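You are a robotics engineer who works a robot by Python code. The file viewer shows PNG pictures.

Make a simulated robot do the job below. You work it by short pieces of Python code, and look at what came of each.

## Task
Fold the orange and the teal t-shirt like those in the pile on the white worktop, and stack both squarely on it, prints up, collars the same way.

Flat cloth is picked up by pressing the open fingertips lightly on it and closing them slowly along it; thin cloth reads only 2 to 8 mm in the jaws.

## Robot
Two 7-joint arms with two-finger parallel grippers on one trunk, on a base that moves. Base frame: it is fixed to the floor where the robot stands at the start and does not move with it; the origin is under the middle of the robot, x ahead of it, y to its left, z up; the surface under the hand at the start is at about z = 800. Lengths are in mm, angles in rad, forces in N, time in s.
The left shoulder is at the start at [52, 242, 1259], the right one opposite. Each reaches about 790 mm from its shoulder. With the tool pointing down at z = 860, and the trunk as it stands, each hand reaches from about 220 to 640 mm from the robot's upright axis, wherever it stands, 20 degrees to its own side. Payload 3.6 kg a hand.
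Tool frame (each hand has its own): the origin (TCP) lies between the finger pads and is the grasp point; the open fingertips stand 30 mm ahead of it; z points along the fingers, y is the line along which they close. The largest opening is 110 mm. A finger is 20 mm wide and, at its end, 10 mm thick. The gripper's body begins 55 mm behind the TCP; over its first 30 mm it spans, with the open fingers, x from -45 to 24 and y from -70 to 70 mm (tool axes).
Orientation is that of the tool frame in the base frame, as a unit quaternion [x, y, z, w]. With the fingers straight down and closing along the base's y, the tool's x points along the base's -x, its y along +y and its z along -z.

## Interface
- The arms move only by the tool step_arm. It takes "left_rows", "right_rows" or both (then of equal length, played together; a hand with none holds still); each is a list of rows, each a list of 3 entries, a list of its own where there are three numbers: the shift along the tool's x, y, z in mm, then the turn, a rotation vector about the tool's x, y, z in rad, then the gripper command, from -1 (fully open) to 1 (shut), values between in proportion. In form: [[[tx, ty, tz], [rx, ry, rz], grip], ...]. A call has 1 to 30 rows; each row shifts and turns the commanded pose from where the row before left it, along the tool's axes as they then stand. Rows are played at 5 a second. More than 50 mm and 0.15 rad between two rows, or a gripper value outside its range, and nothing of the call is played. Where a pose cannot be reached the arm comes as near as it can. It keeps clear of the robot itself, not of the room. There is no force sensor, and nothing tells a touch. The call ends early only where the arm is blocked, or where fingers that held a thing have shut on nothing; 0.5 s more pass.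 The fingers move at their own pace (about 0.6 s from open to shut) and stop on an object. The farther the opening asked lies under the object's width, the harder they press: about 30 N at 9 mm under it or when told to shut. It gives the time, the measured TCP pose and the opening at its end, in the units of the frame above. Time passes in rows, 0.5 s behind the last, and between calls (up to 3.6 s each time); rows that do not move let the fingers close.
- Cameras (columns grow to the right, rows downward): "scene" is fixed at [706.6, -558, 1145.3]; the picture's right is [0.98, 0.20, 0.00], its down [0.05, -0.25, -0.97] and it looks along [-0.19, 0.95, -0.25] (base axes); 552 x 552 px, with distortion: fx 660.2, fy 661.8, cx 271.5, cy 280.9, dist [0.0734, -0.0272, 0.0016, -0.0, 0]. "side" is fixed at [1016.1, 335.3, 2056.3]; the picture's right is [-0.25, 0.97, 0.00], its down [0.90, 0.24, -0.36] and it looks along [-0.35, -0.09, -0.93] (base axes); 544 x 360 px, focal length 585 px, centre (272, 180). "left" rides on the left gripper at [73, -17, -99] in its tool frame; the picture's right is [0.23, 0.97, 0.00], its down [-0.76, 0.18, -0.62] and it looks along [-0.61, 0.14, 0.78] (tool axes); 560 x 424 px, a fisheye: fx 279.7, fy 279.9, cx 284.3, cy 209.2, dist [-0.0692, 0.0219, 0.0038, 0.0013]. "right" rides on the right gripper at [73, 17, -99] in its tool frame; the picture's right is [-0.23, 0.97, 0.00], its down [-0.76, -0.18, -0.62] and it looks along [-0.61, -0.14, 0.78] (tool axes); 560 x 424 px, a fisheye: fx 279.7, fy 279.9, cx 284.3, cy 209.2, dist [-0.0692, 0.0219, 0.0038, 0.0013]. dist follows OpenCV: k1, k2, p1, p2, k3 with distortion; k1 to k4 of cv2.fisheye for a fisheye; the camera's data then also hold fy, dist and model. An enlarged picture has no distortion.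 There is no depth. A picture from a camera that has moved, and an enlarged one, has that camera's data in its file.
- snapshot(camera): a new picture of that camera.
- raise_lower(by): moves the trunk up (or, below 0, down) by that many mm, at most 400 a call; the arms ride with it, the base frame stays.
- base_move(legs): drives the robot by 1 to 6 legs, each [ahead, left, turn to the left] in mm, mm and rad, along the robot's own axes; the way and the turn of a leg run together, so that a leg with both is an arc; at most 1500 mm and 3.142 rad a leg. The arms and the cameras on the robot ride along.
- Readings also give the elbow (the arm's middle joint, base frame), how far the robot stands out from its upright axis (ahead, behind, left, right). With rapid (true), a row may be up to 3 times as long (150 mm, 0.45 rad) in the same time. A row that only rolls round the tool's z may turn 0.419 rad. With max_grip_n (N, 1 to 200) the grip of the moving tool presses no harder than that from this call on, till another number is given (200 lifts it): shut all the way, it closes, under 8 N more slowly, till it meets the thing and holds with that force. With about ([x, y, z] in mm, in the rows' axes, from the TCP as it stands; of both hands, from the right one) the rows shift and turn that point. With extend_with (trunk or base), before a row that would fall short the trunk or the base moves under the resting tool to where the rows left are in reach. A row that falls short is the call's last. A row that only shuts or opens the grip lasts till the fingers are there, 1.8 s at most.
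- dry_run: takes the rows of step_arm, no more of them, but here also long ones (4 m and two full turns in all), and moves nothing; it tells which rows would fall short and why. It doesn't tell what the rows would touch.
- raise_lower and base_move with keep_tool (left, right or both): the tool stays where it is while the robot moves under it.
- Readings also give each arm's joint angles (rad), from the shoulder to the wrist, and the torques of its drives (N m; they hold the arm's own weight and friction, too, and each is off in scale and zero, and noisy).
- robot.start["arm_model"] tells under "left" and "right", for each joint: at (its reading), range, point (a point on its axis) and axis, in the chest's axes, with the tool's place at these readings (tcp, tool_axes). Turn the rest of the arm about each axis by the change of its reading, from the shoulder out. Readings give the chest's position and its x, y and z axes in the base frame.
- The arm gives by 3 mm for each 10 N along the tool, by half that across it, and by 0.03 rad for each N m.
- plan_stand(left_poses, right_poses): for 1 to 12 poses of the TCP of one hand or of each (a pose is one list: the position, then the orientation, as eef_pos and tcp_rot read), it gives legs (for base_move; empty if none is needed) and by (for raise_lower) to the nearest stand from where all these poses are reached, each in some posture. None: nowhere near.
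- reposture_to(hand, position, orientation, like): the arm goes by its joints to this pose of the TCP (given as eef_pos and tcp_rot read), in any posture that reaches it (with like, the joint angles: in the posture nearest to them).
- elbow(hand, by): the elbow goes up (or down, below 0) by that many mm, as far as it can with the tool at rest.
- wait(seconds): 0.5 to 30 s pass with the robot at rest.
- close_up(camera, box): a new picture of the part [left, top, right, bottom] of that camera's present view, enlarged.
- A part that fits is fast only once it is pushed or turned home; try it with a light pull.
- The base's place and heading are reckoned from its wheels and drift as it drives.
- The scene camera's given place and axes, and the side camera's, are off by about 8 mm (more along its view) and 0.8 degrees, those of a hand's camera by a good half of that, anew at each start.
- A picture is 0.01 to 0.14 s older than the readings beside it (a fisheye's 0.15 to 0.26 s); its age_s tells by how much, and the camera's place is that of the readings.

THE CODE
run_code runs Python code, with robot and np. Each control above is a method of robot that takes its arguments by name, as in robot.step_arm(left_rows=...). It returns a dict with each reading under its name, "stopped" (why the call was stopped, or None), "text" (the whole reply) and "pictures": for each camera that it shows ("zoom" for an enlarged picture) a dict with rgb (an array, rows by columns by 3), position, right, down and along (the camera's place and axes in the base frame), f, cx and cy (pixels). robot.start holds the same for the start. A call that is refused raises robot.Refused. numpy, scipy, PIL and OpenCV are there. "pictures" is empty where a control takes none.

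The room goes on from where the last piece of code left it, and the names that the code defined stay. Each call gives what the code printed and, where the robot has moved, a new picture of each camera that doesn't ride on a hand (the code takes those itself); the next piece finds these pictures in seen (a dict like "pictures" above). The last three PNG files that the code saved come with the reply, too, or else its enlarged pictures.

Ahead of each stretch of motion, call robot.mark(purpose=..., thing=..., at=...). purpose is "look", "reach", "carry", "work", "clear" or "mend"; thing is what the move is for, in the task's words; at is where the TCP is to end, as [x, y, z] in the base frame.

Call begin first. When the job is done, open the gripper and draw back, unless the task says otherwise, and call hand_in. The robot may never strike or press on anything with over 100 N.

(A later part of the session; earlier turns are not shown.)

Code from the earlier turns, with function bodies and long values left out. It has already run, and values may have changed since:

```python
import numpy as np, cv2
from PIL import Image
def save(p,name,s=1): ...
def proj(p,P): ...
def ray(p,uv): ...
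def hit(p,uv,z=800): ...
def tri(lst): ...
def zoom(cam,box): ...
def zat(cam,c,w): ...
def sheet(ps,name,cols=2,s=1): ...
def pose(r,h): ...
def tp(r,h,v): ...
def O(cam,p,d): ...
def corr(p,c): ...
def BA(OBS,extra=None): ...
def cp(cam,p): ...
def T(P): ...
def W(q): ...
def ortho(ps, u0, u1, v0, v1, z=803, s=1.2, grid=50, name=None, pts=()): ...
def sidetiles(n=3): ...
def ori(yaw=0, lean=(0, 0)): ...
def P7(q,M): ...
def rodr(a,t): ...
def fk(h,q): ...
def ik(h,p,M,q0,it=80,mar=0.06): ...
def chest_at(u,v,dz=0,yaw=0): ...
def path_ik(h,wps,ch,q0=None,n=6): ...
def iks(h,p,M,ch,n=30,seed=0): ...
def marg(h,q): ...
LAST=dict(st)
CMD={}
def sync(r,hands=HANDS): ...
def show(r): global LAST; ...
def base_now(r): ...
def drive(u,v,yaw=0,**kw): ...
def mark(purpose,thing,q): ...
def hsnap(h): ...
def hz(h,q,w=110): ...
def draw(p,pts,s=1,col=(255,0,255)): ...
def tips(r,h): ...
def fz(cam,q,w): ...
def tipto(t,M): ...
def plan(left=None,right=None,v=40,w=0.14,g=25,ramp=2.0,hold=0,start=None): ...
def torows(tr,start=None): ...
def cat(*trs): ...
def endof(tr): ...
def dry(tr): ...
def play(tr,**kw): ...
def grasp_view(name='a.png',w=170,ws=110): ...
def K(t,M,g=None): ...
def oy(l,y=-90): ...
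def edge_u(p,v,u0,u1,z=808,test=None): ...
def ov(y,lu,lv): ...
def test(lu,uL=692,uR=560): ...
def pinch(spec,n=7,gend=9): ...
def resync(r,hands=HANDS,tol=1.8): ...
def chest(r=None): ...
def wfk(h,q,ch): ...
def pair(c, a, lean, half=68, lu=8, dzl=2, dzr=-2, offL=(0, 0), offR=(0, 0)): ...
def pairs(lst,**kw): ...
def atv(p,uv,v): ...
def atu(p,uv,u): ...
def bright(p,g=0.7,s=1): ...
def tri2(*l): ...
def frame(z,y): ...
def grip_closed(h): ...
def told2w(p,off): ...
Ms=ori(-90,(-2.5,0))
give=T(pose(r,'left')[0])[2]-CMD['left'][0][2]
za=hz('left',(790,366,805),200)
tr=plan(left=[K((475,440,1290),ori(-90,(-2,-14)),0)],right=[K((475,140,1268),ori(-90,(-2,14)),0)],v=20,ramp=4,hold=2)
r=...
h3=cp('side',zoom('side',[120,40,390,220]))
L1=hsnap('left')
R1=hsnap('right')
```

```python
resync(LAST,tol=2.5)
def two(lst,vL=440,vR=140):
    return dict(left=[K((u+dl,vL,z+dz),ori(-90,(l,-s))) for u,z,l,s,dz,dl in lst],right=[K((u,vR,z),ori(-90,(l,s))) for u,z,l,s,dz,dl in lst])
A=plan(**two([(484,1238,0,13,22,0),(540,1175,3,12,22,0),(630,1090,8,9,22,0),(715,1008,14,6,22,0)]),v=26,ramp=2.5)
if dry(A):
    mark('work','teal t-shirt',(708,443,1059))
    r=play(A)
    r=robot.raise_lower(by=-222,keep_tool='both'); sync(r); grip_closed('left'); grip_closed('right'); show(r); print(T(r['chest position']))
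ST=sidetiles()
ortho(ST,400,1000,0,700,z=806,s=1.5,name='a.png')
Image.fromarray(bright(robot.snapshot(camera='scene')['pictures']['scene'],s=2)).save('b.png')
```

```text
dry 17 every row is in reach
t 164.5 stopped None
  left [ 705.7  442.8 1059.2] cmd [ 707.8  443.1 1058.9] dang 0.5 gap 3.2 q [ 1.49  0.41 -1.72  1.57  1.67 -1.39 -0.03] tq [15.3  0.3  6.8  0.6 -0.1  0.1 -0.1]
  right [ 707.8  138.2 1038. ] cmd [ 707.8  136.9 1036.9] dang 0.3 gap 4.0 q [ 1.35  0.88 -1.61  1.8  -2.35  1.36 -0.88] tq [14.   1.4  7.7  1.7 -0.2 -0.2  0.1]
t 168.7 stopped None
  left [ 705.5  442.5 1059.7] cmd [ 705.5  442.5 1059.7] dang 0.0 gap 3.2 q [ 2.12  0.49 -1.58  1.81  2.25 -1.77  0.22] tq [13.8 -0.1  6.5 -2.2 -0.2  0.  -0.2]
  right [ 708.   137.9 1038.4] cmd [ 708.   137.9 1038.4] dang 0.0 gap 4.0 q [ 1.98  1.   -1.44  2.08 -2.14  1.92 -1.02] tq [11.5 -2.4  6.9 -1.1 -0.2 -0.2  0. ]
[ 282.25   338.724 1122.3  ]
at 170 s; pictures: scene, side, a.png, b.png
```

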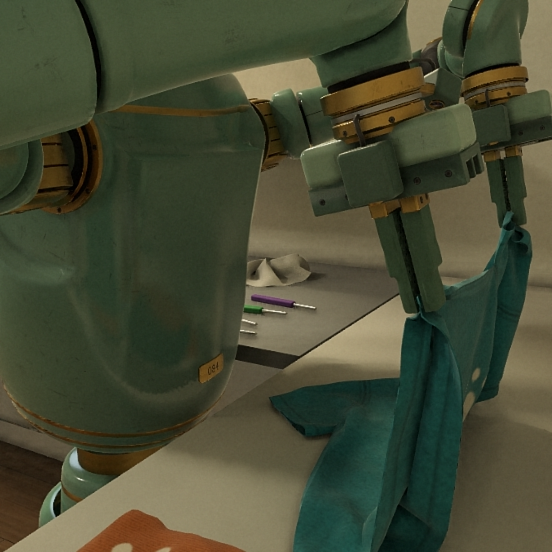

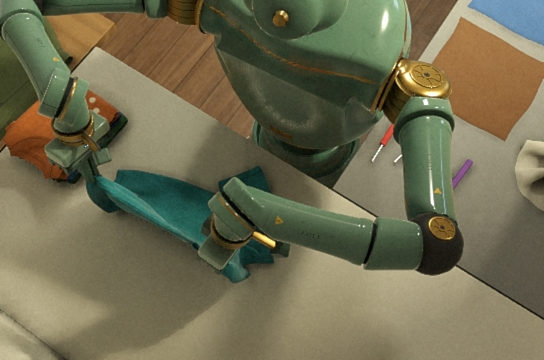

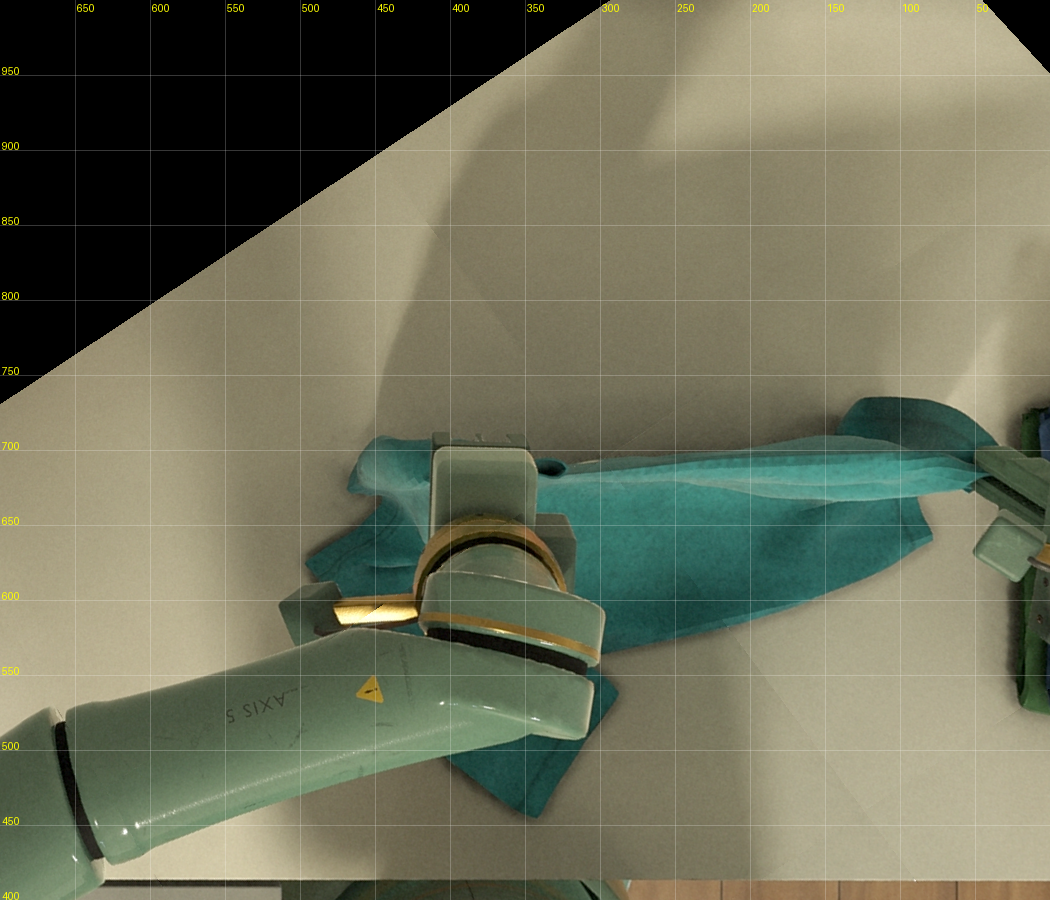

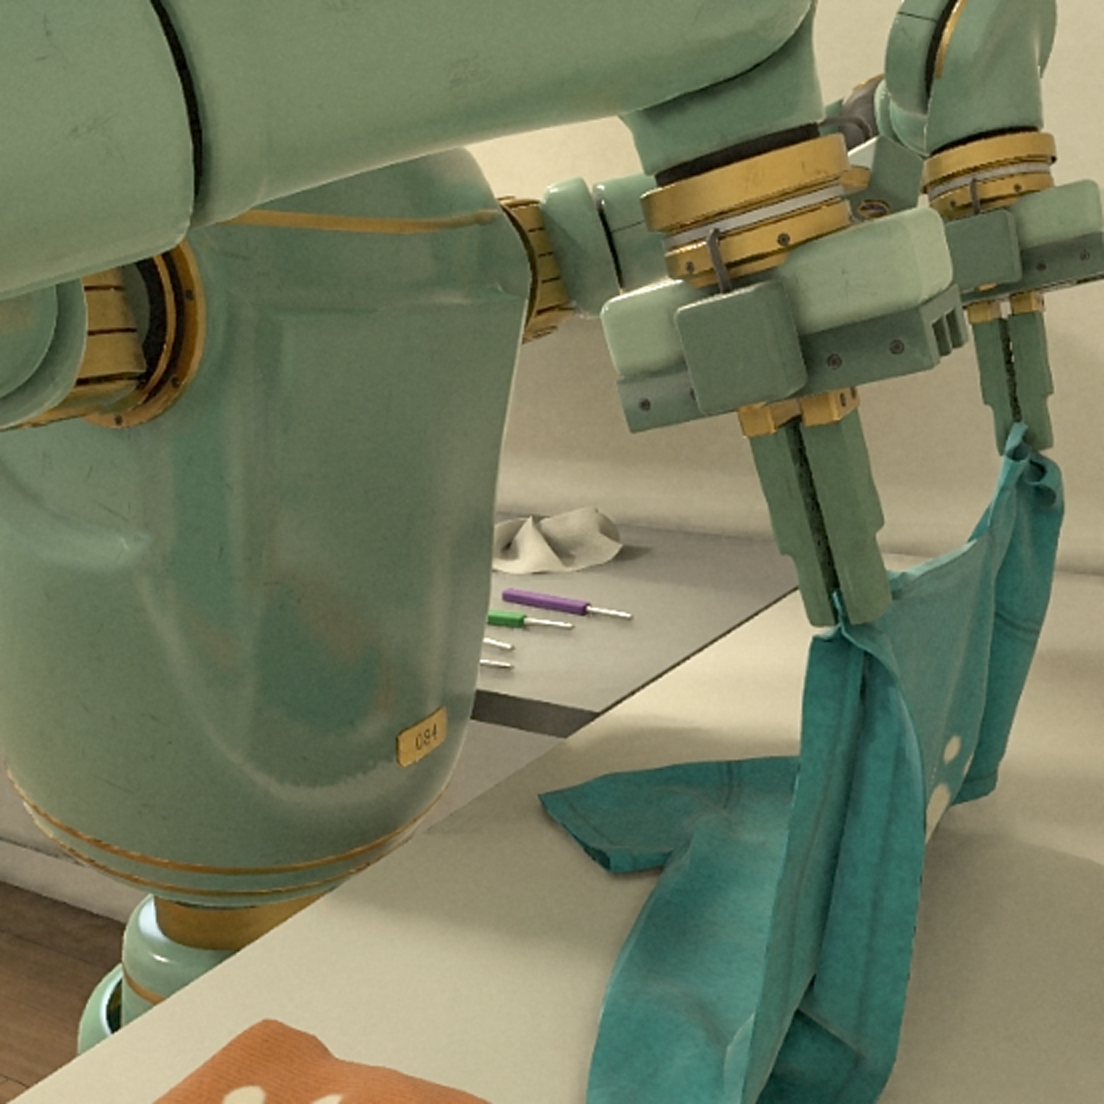

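```python
B=plan(left=[K((790,440,960),ori(-90,(20,-4))),K((868,440,880),ori(-90,(28,-2))),K((920,440,828),ori(-90,(32,0)))],
       right=[K((800,141,940),ori(-90,(20,4))),K((885,141,865),ori(-90,(26,2))),K((938,141,822),ori(-90,(28,0)))],v=24,ramp=2)
if dry(B):
    mark('work','teal t-shirt',(904,440,853))
    r=play(B)
ST=sidetiles()
ortho(ST,400,1020,0,700,z=806,s=1.5,name='a.png')
Image.fromarray(bright(robot.snapshot(camera='scene')['pictures']['scene'],s=2)).save('b.png')
L1=hsnap('left'); R1=hsnap('right'); sheet([bright(L1),bright(R1)],'c.png',s=1.3)
```

```text
dry 15 every row is in reach
t 173.4 stopped None
  left [904.5 440.8 853.3] cmd [904.1 440.  853.4] dang 0.1 gap 3.1 q [ 1.61  0.16 -1.63  1.03  1.35 -1.24 -0.26] tq [18.4 -0.2  5.6  0.4 -0.2  0.1 -0.1]
  right [924.5 142.3 848.5] cmd [923.9 141.  848.5] dang 0.2 gap 4.0 q [ 1.57  0.59 -1.54  1.22 -2.42  1.27 -1.09] tq [17.7  0.4  6.7  1.  -0.4 -0.3  0.1]
at 173 s; pictures: scene, side, a.png, b.png, c.png
```

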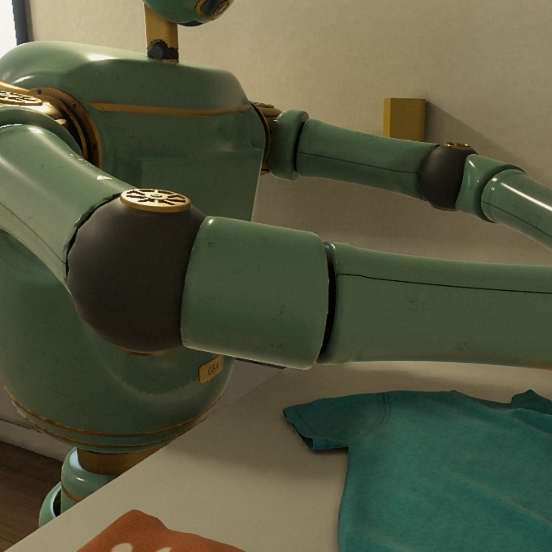

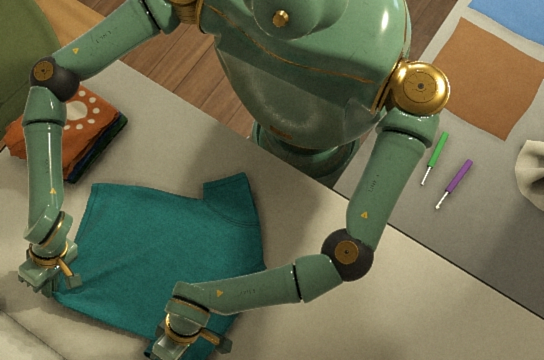

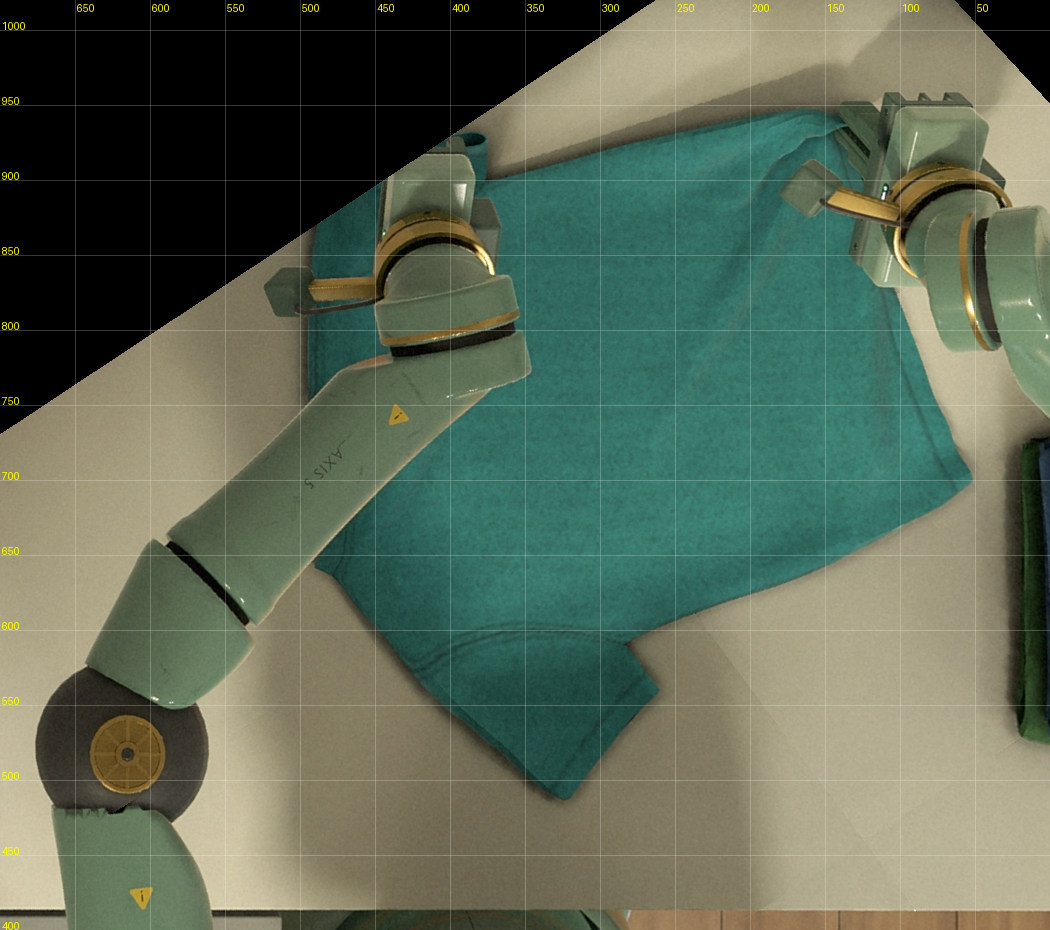

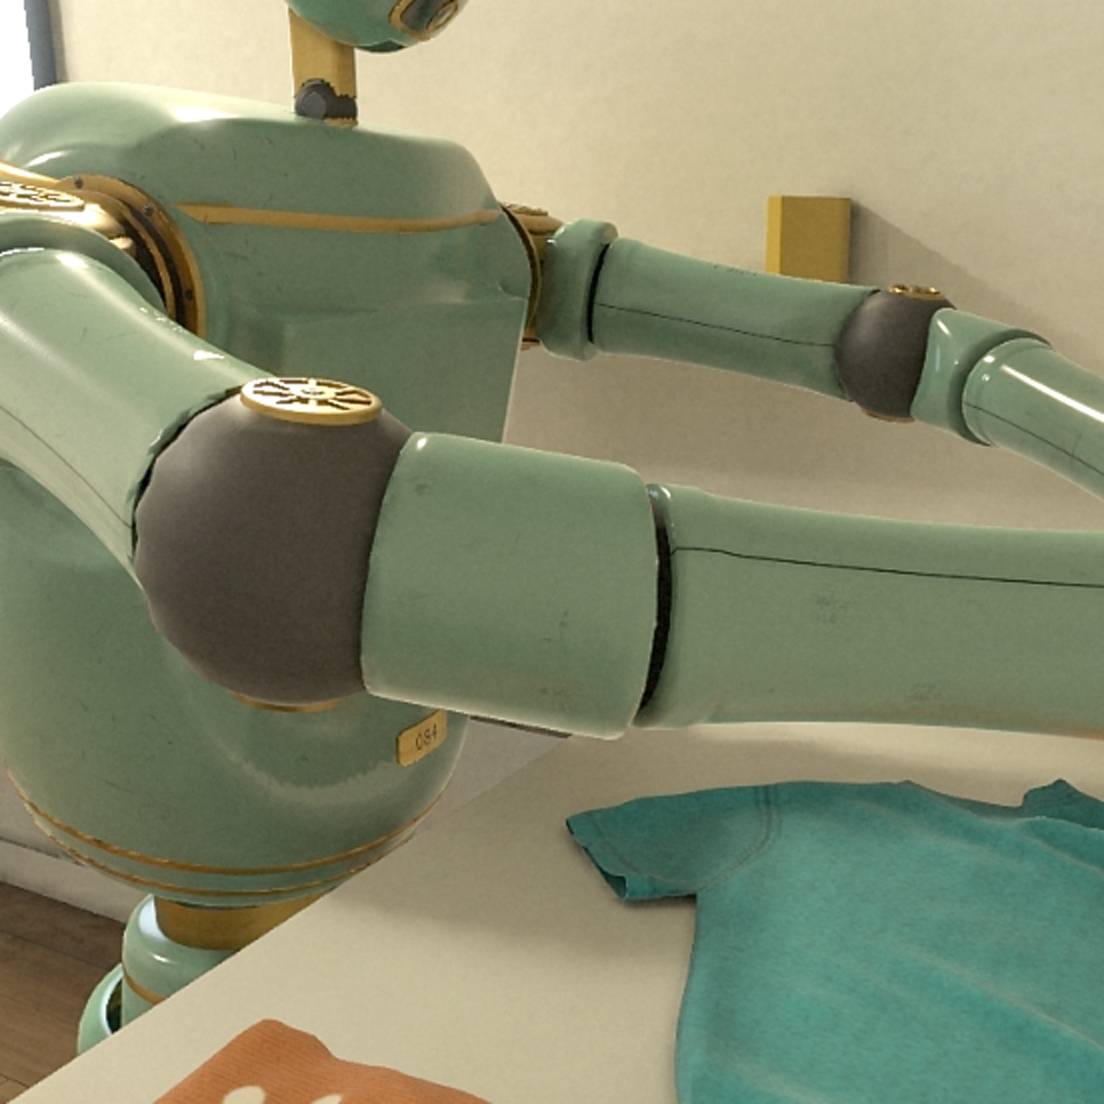

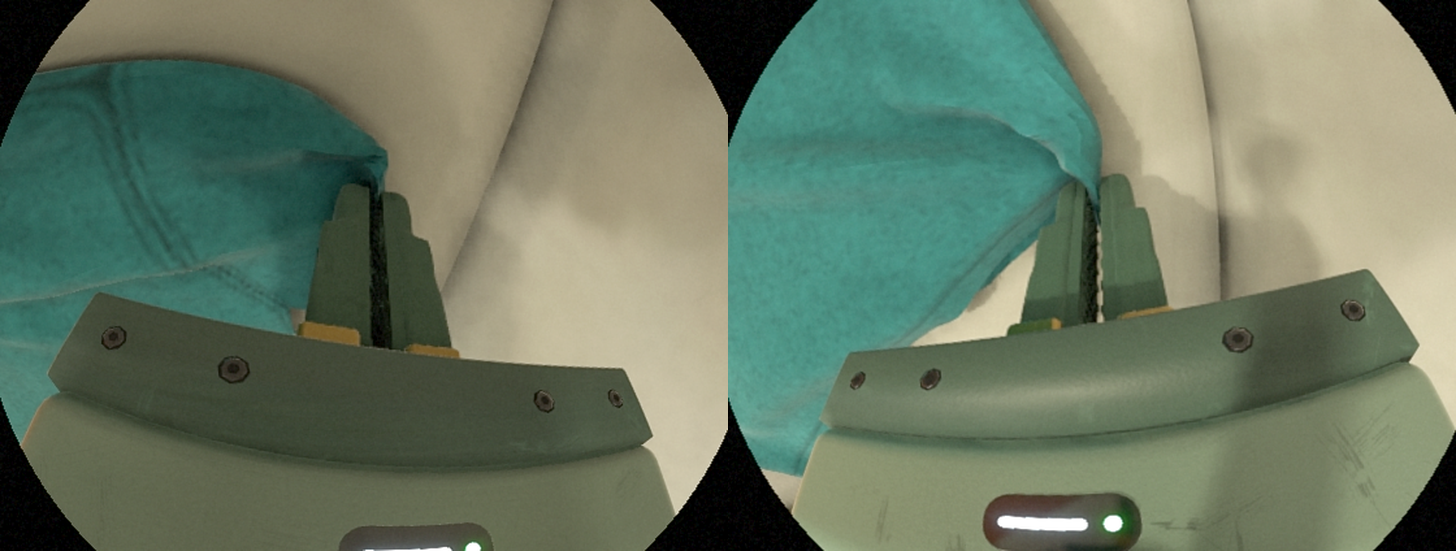

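```python
def enh(p,s=2):
    a=np.asarray(p['rgb']).astype(np.uint8); g=cv2.cvtColor(a,cv2.COLOR_RGB2LAB)
    g[...,0]=cv2.createCLAHE(3.0,(4,4)).apply(g[...,0]); return bright(cv2.cvtColor(g,cv2.COLOR_LAB2RGB),g=.85,s=s)
q1=fz('side',(690,120,805),100); q2=fz('side',(545,310,805),100)
sheet([enh(q1,2),enh(q2,2)],'a.png',cols=1)
q3=fz('side',(900,200,810),100); q4=hz('right',(860,130,810),260)
sheet([enh(q3,1.6),enh(q4,1.4)],'b.png')
sheet([enh(fz('scene',(540,300,805),120),1.4),enh(fz('scene',(720,500,810),120),1.4)],'c.png')
print(T(LAST['right_elbow']),T(LAST['left_elbow']))
```

```text
[ 602.492  -25.582 1061.1  ] [ 586.622  626.057 1063.1  ]
at 173 s; pictures: a.png, b.png, c.png
```

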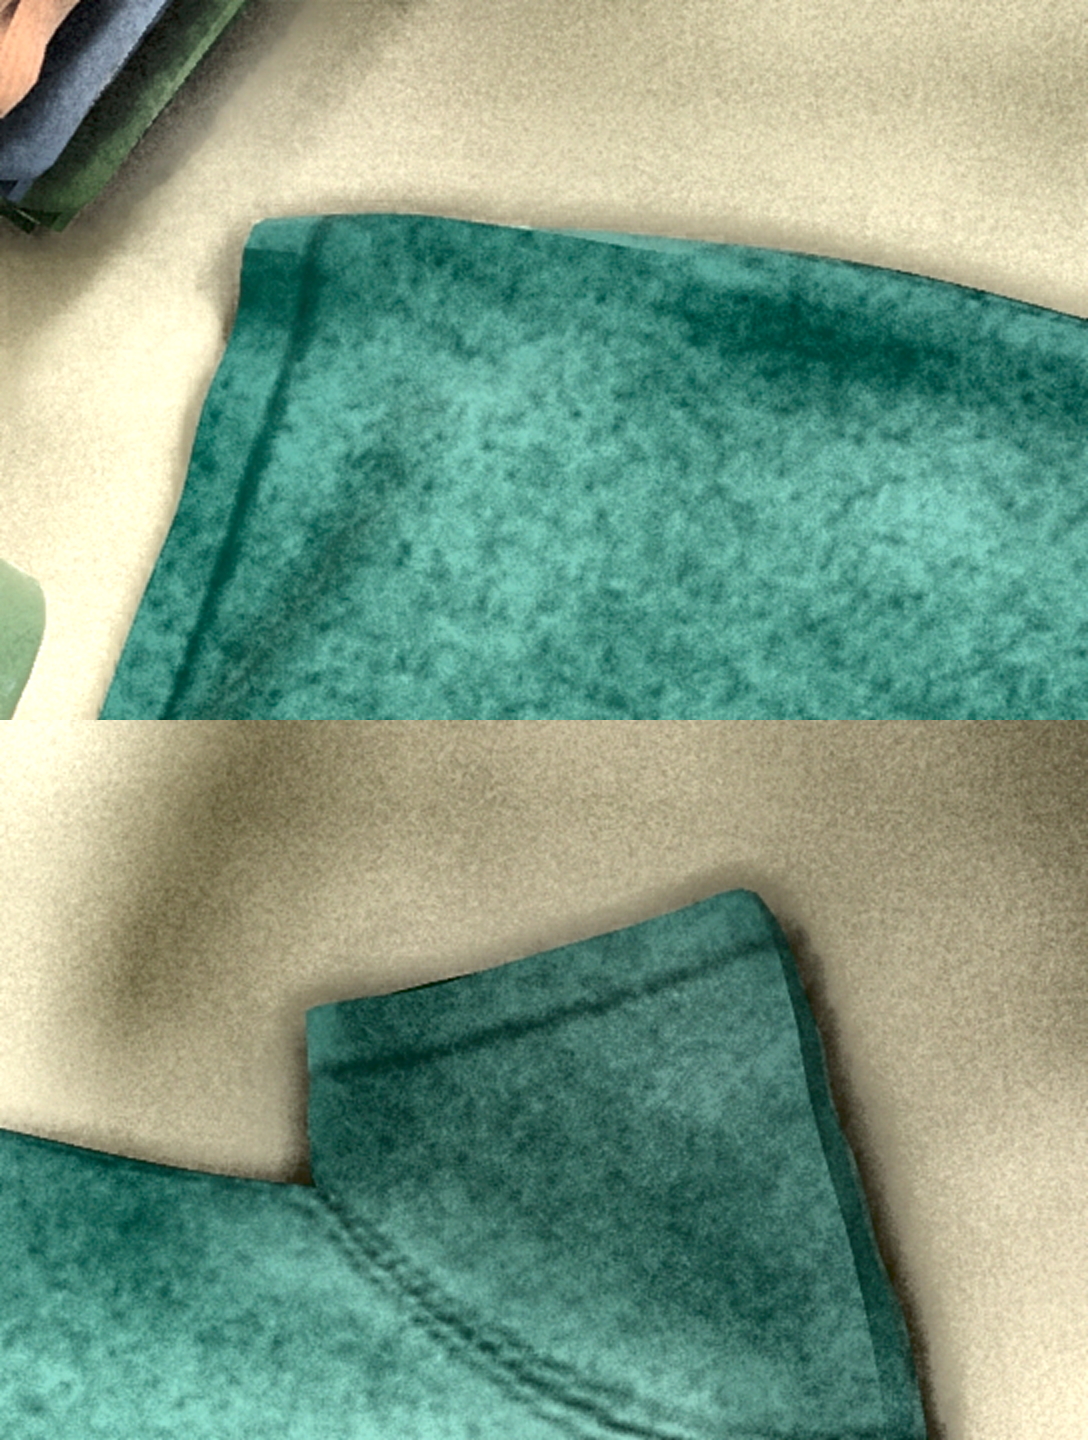

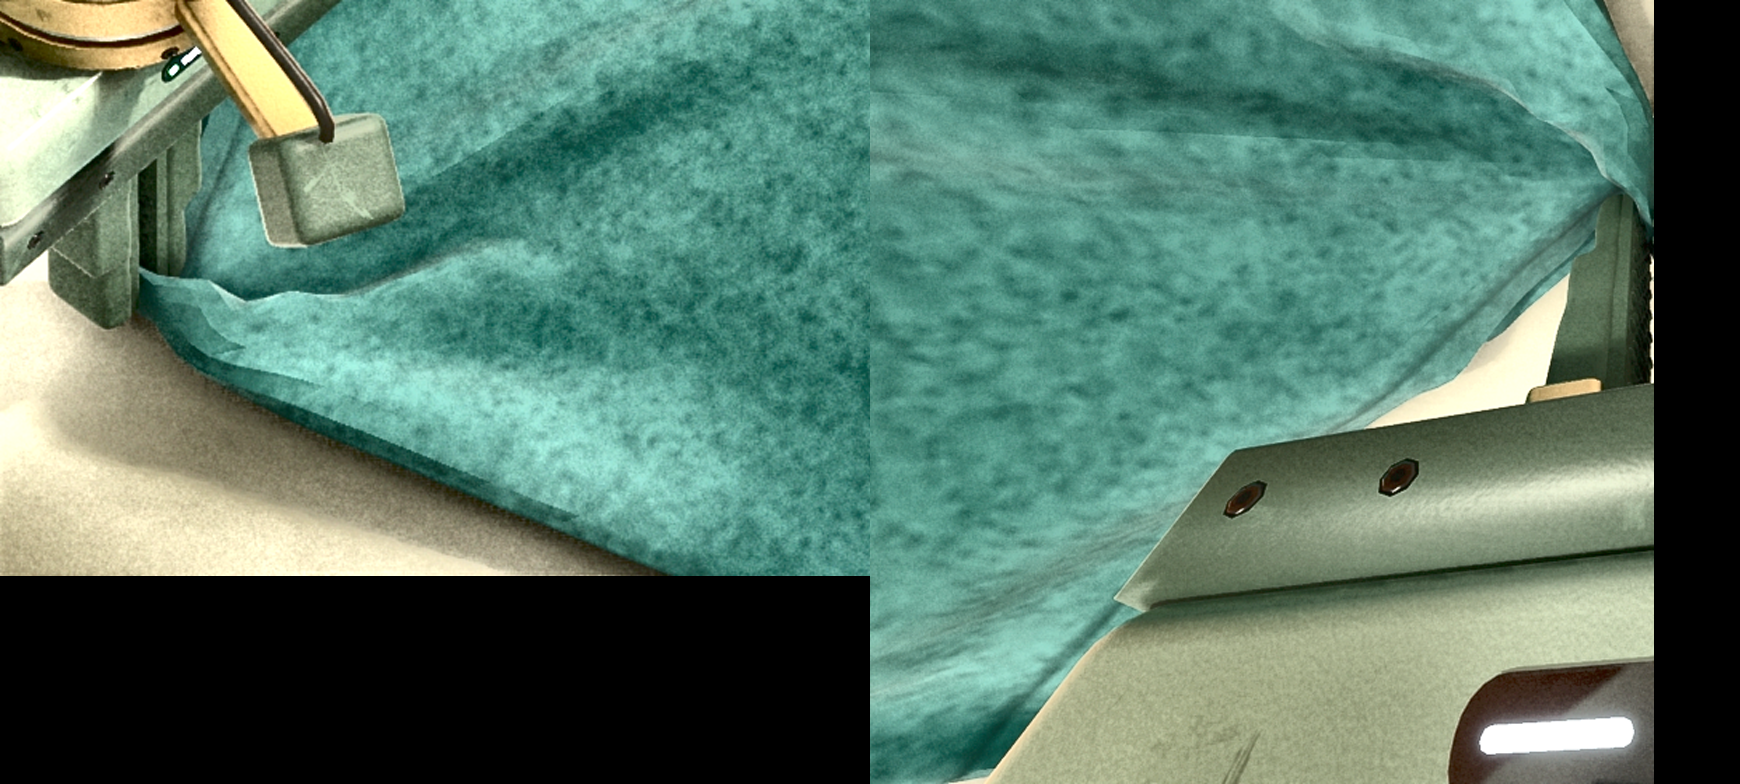

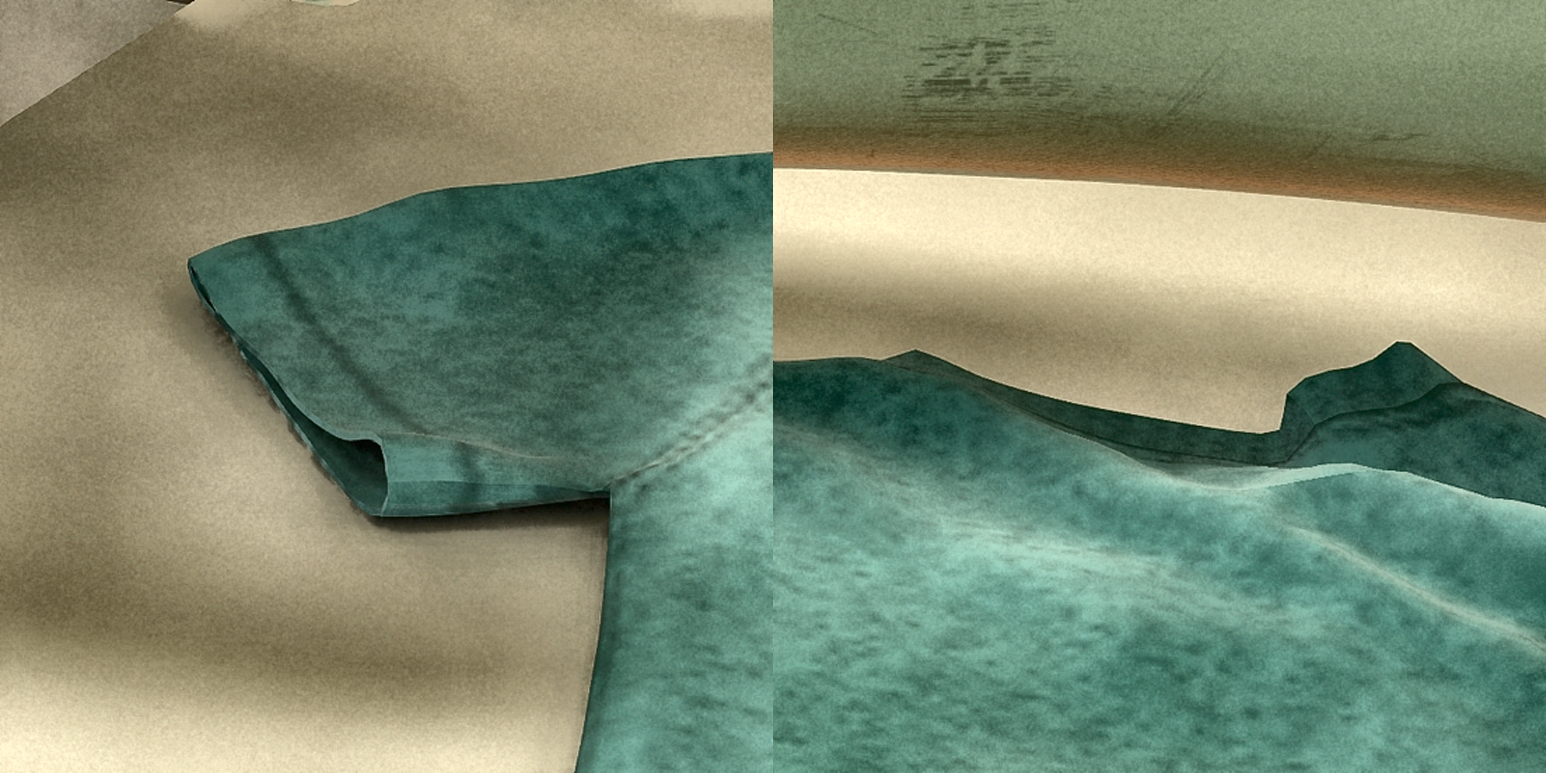

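```python
resync(LAST,tol=2.5)
mark('clear','teal t-shirt',(600,360,935))
tr=plan(left=[K((924,440,826),ori(-90,(32,0)),34),K((928,440,875),ori(-90,(32,0)),40),K((800,410,925),ori(-82,(15,0)),44),K((590,362,905),ori(-69,(3,0)),44)],
        right=[K((942,141,820),ori(-90,(28,0)),34),K((946,141,870),ori(-90,(28,0)),40),K((880,135,915),ori(-80,(15,0)),40),K((810,125,905),ori(-63,(3,0)),40)],v=40,g=16,ramp=1.5)
if dry(tr):
    r=play(tr)
    mark('reach','teal t-shirt',(510,328,935))
    r=drive(125,330,0)
ST=sidetiles()
ortho(ST,400,1020,0,700,z=806,s=1.5,name='a.png')
L1=hsnap('left'); R1=hsnap('right')
a=ortho(L1,430,650,230,470,z=806,s=3,grid=20); b=ortho(R1,620,840,0,240,z=802,s=3,grid=20)
sheet([a,b],'b.png')
```

```text
dry 14 every row is in reach
t 176.8 stopped None
  left [589.4 362.  934.2] cmd [588.4 362.  935. ] dang 0.3 gap 42.7 q [ 2.    0.22 -1.75  2.02  2.14 -1.64  0.98] tq [12.1  1.   6.2 -1.6  0.2 -0.  -0.1]
  right [808.  125.2 934.9] cmd [808.4 125.  935. ] dang 0.4 gap 40.0 q [ 1.88  0.75 -1.69  1.52 -2.1   1.79 -1.76] tq [16.2 -1.3  8.  -0.8 -0.  -0.   0. ]
t 178.1 stopped None
  left [511.9 327.2 935.1] cmd [511.9 327.2 935.1] dang 0.0 gap 42.7 q [ 2.    0.22 -1.75  2.02  2.14 -1.64  0.98] tq [11.5  0.9  6.  -1.4 -0.1  0.  -0.1]
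  right [710.4  72.9 935.5] cmd [710.4  72.9 935.5] dang 0.0 gap 40.0 q [ 1.87  0.75 -1.69  1.51 -2.1   1.78 -1.76] tq [15.7 -1.4  7.2  0.  -0.1  0.   0.1]
  base (array([126.741, 328.508]), np.float64(0.00014525251202462952)) chest [ 204.  331. 1123.] [ 0.923 -0.321 -0.211]
at 178 s; pictures: scene, side, a.png, b.png
```

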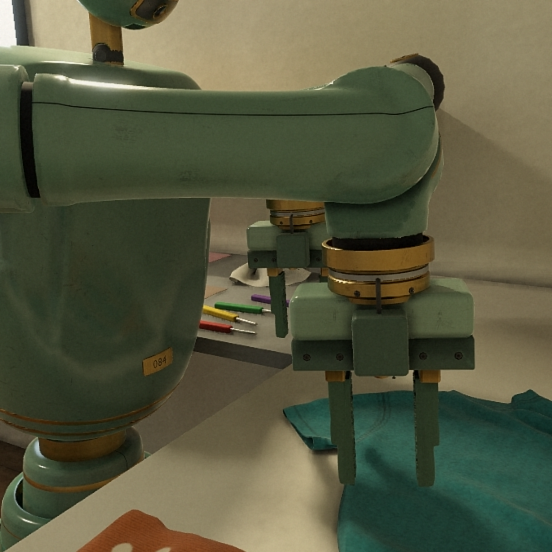

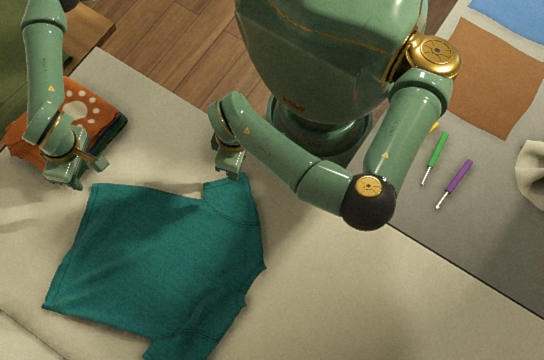

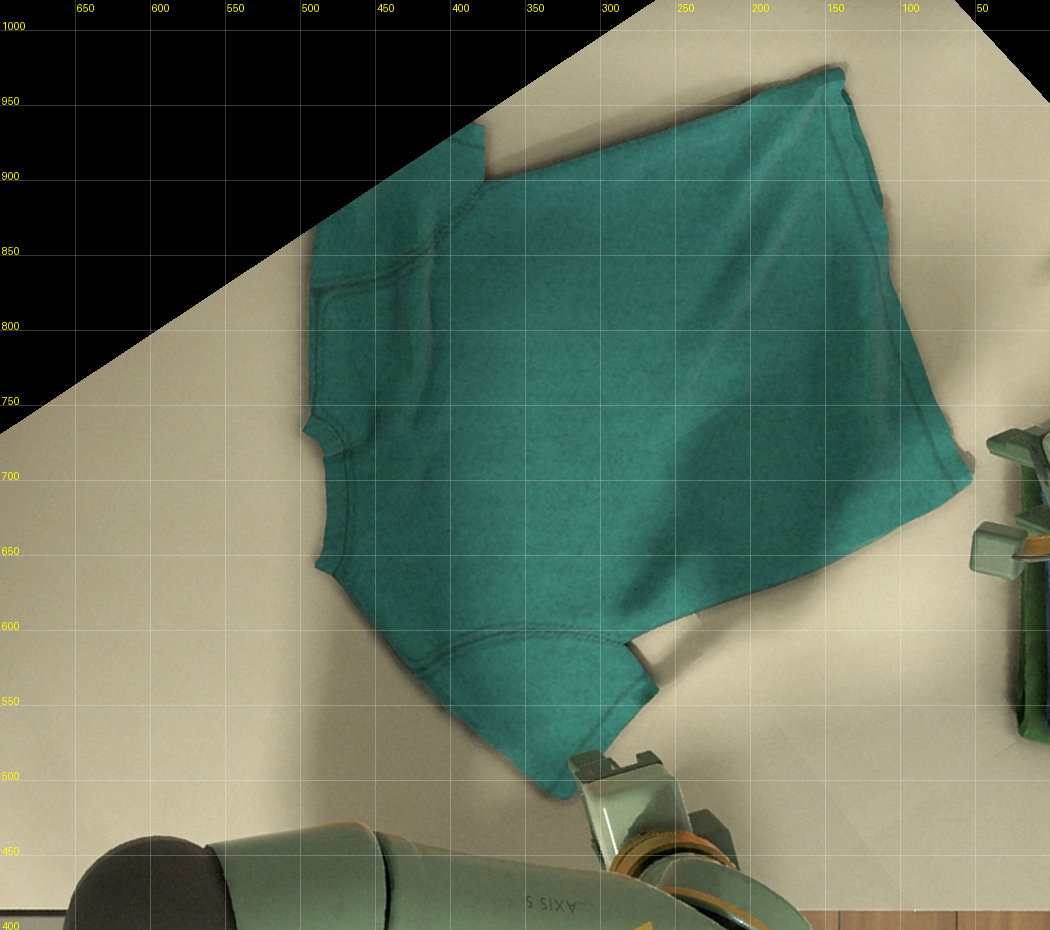

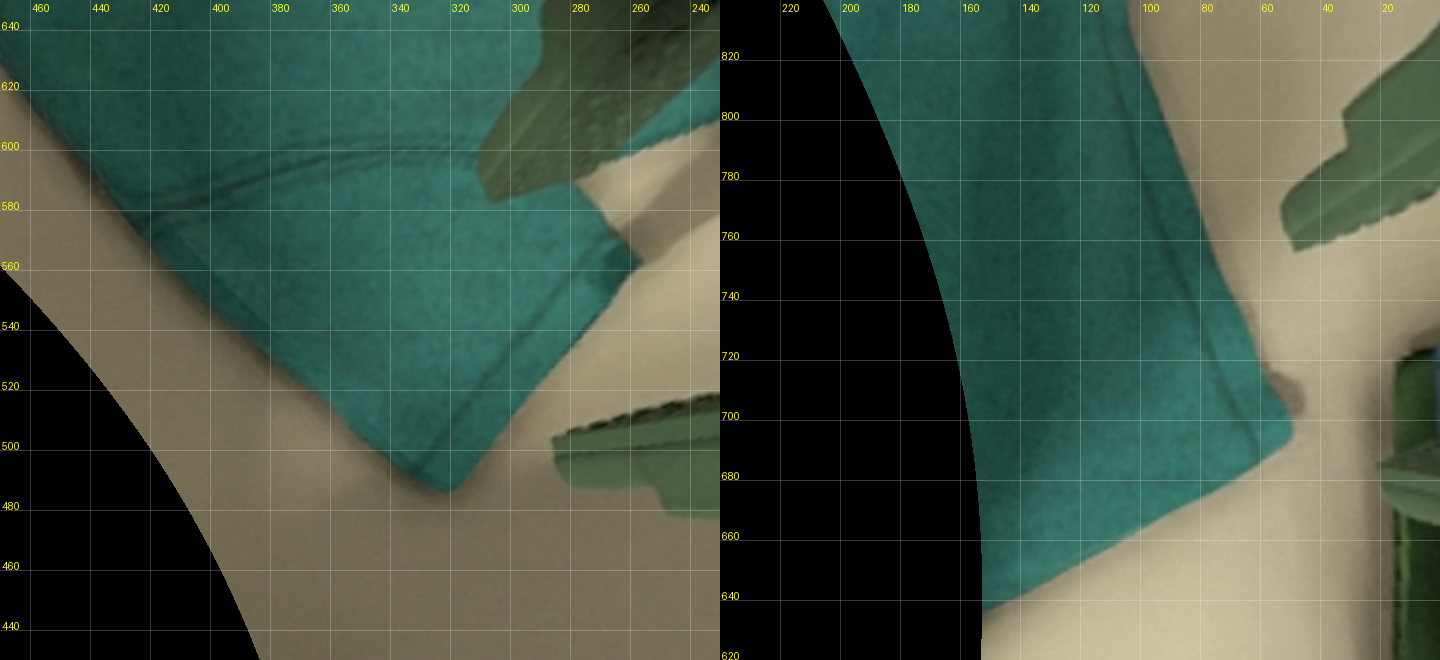

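```python
dL=np.array([0.95,0.31,0]); dR=np.array([0.9,0.43,0])
ML=ori(-72,2.5*dL[:2]); MR=ori(-64.5,2.5*dR[:2]+[0,-1])
cL=np.array([502.5,325.5,0]); cR=np.array([702.5,72,0])
mark('reach','teal t-shirt',cL+[0,0,831])
tr=plan(left=[K(cL+[0,0,835],ML,42),K(cL+[0,0,800.5],ML,42)],right=[K(cR+[0,0,832],MR,40),K(cR+[0,0,796],MR,40)],v=20,ramp=2.5)
if dry(tr): r=play(tr)
gv=grasp_view(w=200)
```

```text
dry 9 every row is in reach
t 180.2 stopped None
  left [501.5 325.3 833.3] cmd [501.3 325.1 830.5] dang 0.3 gap 42.5 q [ 1.79  0.16 -1.9   1.97  1.86 -1.54  1.03] tq [10.1 -0.5  4.7 -0.1  0.1  0.4 -0.1]
  right [701.9  73.1 827.3] cmd [701.3  72.  826. ] dang 0.1 gap 40.0 q [ 1.66  0.74 -1.7   1.48 -2.13  1.57 -1.71] tq [13.1  0.1  6.1  0.6  0.1 -0.1  0. ]
at 180 s; pictures: scene, side, a.png
```

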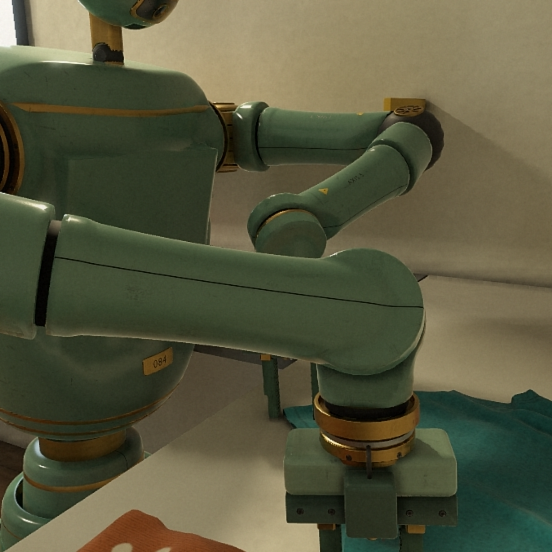

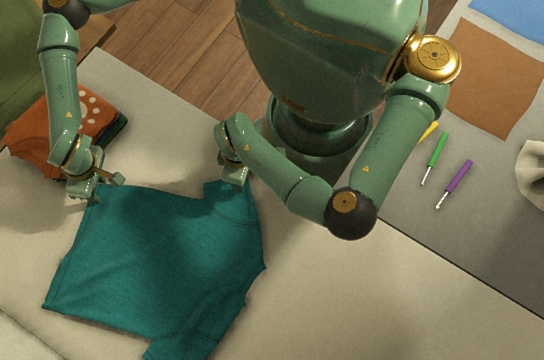

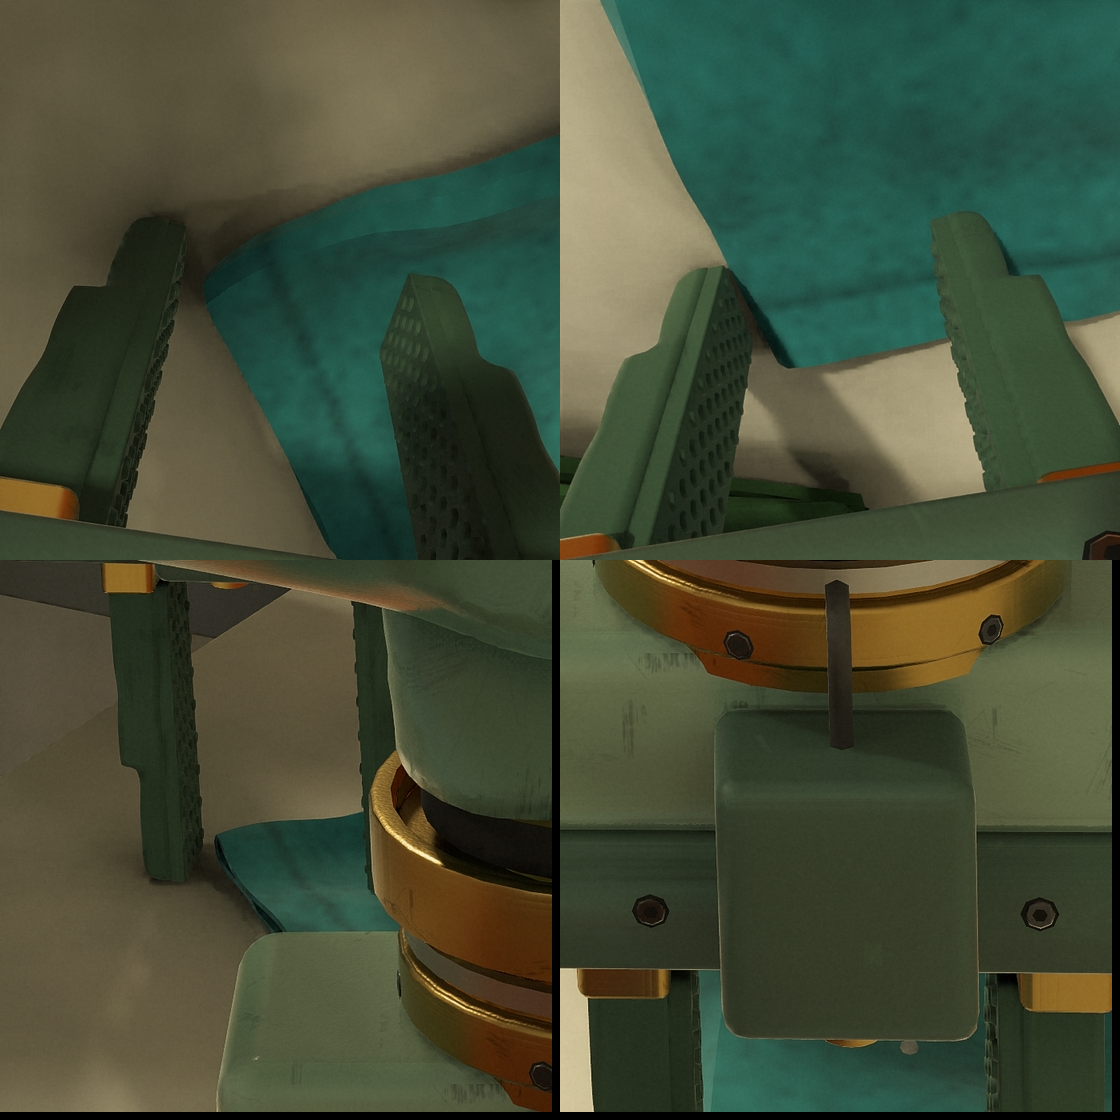

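```python
mark('reach','teal t-shirt',cL+14*dL+[0,0,831])
r=play(pinch({'left':(cL+14*dL+[0,0,800.5],ML),'right':(cR+13*dR+[0,0,795],MR)},n=7))
gv=grasp_view(w=200)
resync(LAST,tol=5)
vL,vR=483,172
UP=plan(left=[K((530,335,880),ori(-75,(5,0))),K((620,385,1040),ori(-82,(20,-3))),K((760,450,1210),ori(-88,(45,-5))),K((870,vL,1312),ori(-90,(62,-6)))],
        right=[K((720,85,850),ori(-68,(5,0))),K((755,110,985),ori(-78,(18,3))),K((815,150,1145),ori(-86,(40,5))),K((870,vR,1232),ori(-90,(55,6)))],v=32,ramp=3)
dry(UP)
def lay(lst):
    return dict(left=[K((u-dl,vL,z+dz),ori(-90,(l,0))) for u,z,l,dz,dl in lst],right=[K((u,vR,z),ori(-90,(l,0))) for u,z,l,dz,dl in lst])
DN=plan(**lay([(860,1195,55,80,0),(780,1115,44,80,0),(660,995,26,80,0),(560,885,6,75,10),(520,825,-8,35,55),(487,806,-15,4,86)]),v=30,start=endof(UP))
dry(cat(UP,DN))
```

```text
t 182.3 stopped None
  left [514.1 328.5 833.5] cmd [514.6 329.4 830.5] dang 0.3 gap 3.6 q [ 1.79  0.18 -1.89  1.95  1.87 -1.53  0.98] tq [10.8  1.4  3.5 -0.5 -0.2 -0.3 -0.1]
  right [713.3  78.1 827.3] cmd [713.   77.6 825. ] dang 0.2 gap 4.0 q [ 1.66  0.7  -1.7   1.42 -2.12  1.57 -1.73] tq [14.1 -0.2  5.6  1.   0.1  0.   0.1]
dry 23 every row is in reach
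dry 48 every row is in reach
at 182 s; pictures: scene, side, a.png
```

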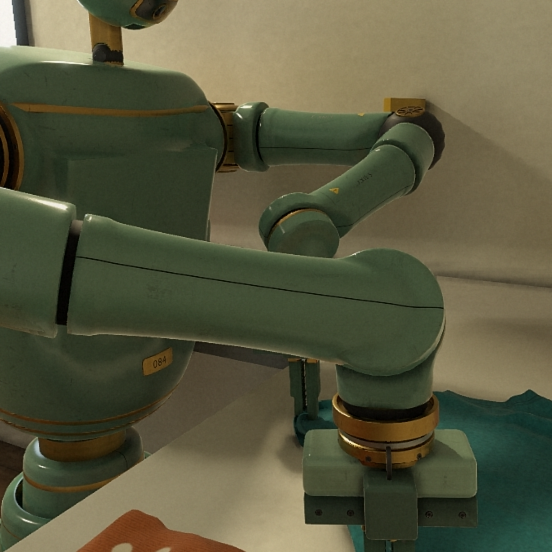

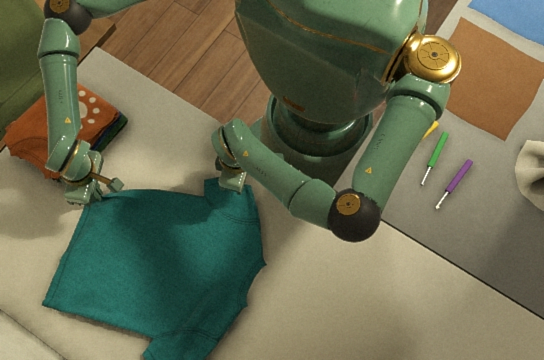

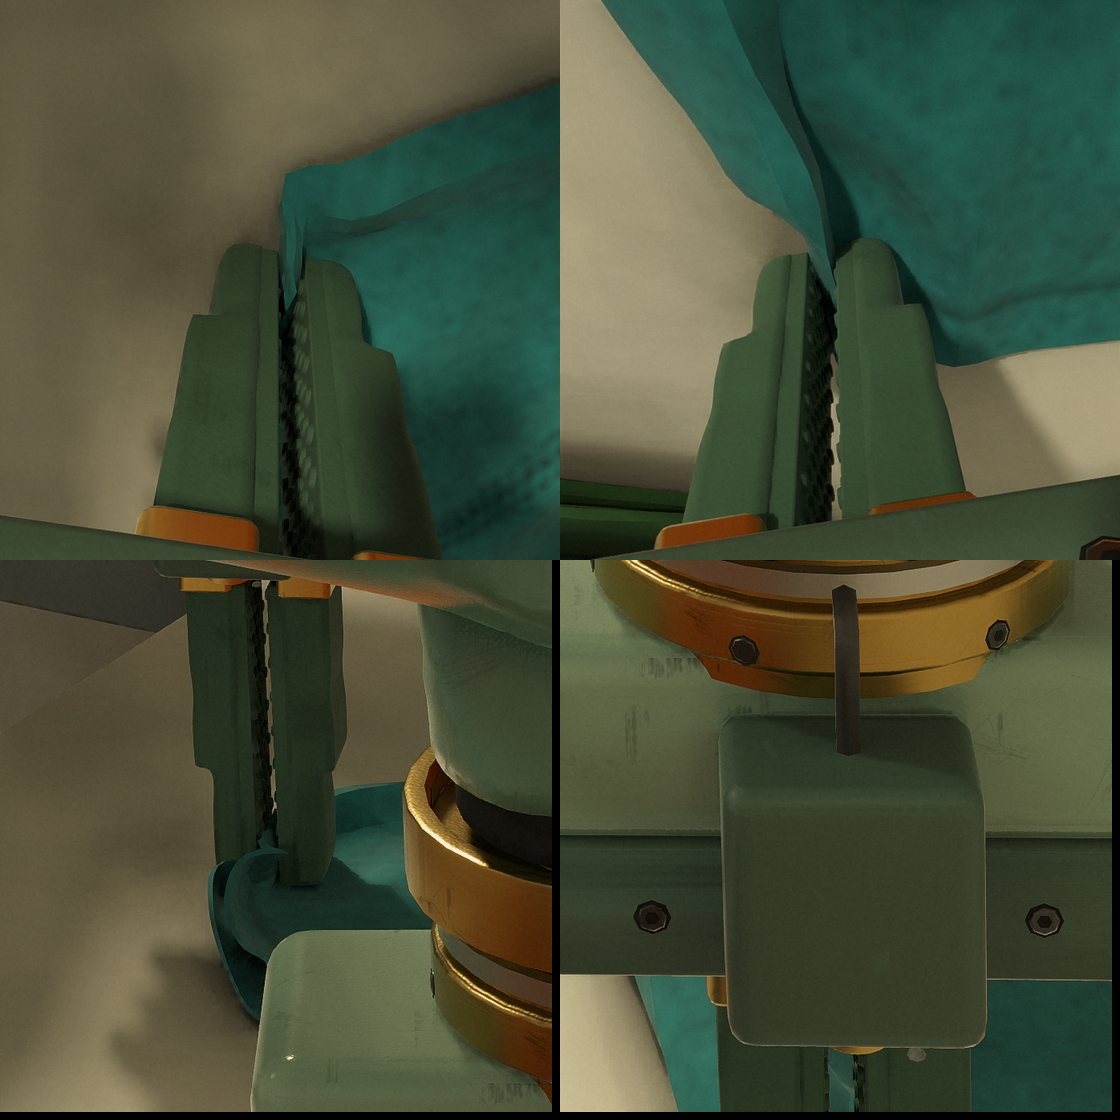

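```python
mark('work','teal t-shirt',(845,vL,1325))
for h in UP: UP[h]+= [UP[h][-1]]*2
r=play(UP)
L1=hsnap('left'); R1=hsnap('right'); sheet([bright(L1),bright(R1)],'c.png',s=1.3)
h3=cp('side',zoom('side',[60,160,360,360])); Image.fromarray(bright(h3,s=2)).save('b.png')
```

```text
t 187.9 stopped None
  left [ 845.4  486.5 1324.7] cmd [ 843.6  485.6 1326. ] dang 0.4 gap 3.4 q [ 2.22  0.37 -1.28  1.07  1.53 -1.5  -0.42] tq [16.   0.6  4.9 -0.8 -0.5  0.4 -0.1]
  right [ 845.   170.2 1248.5] cmd [ 845.5  169.3 1249.1] dang 0.4 gap 3.4 q [ 2.17  0.45 -1.41  1.21 -2.39  1.47 -1.18] tq [17.9 -0.8  6.3 -0.3 -0.5 -0.5  0.1]
at 189 s; pictures: scene, side, c.png, b.png
```

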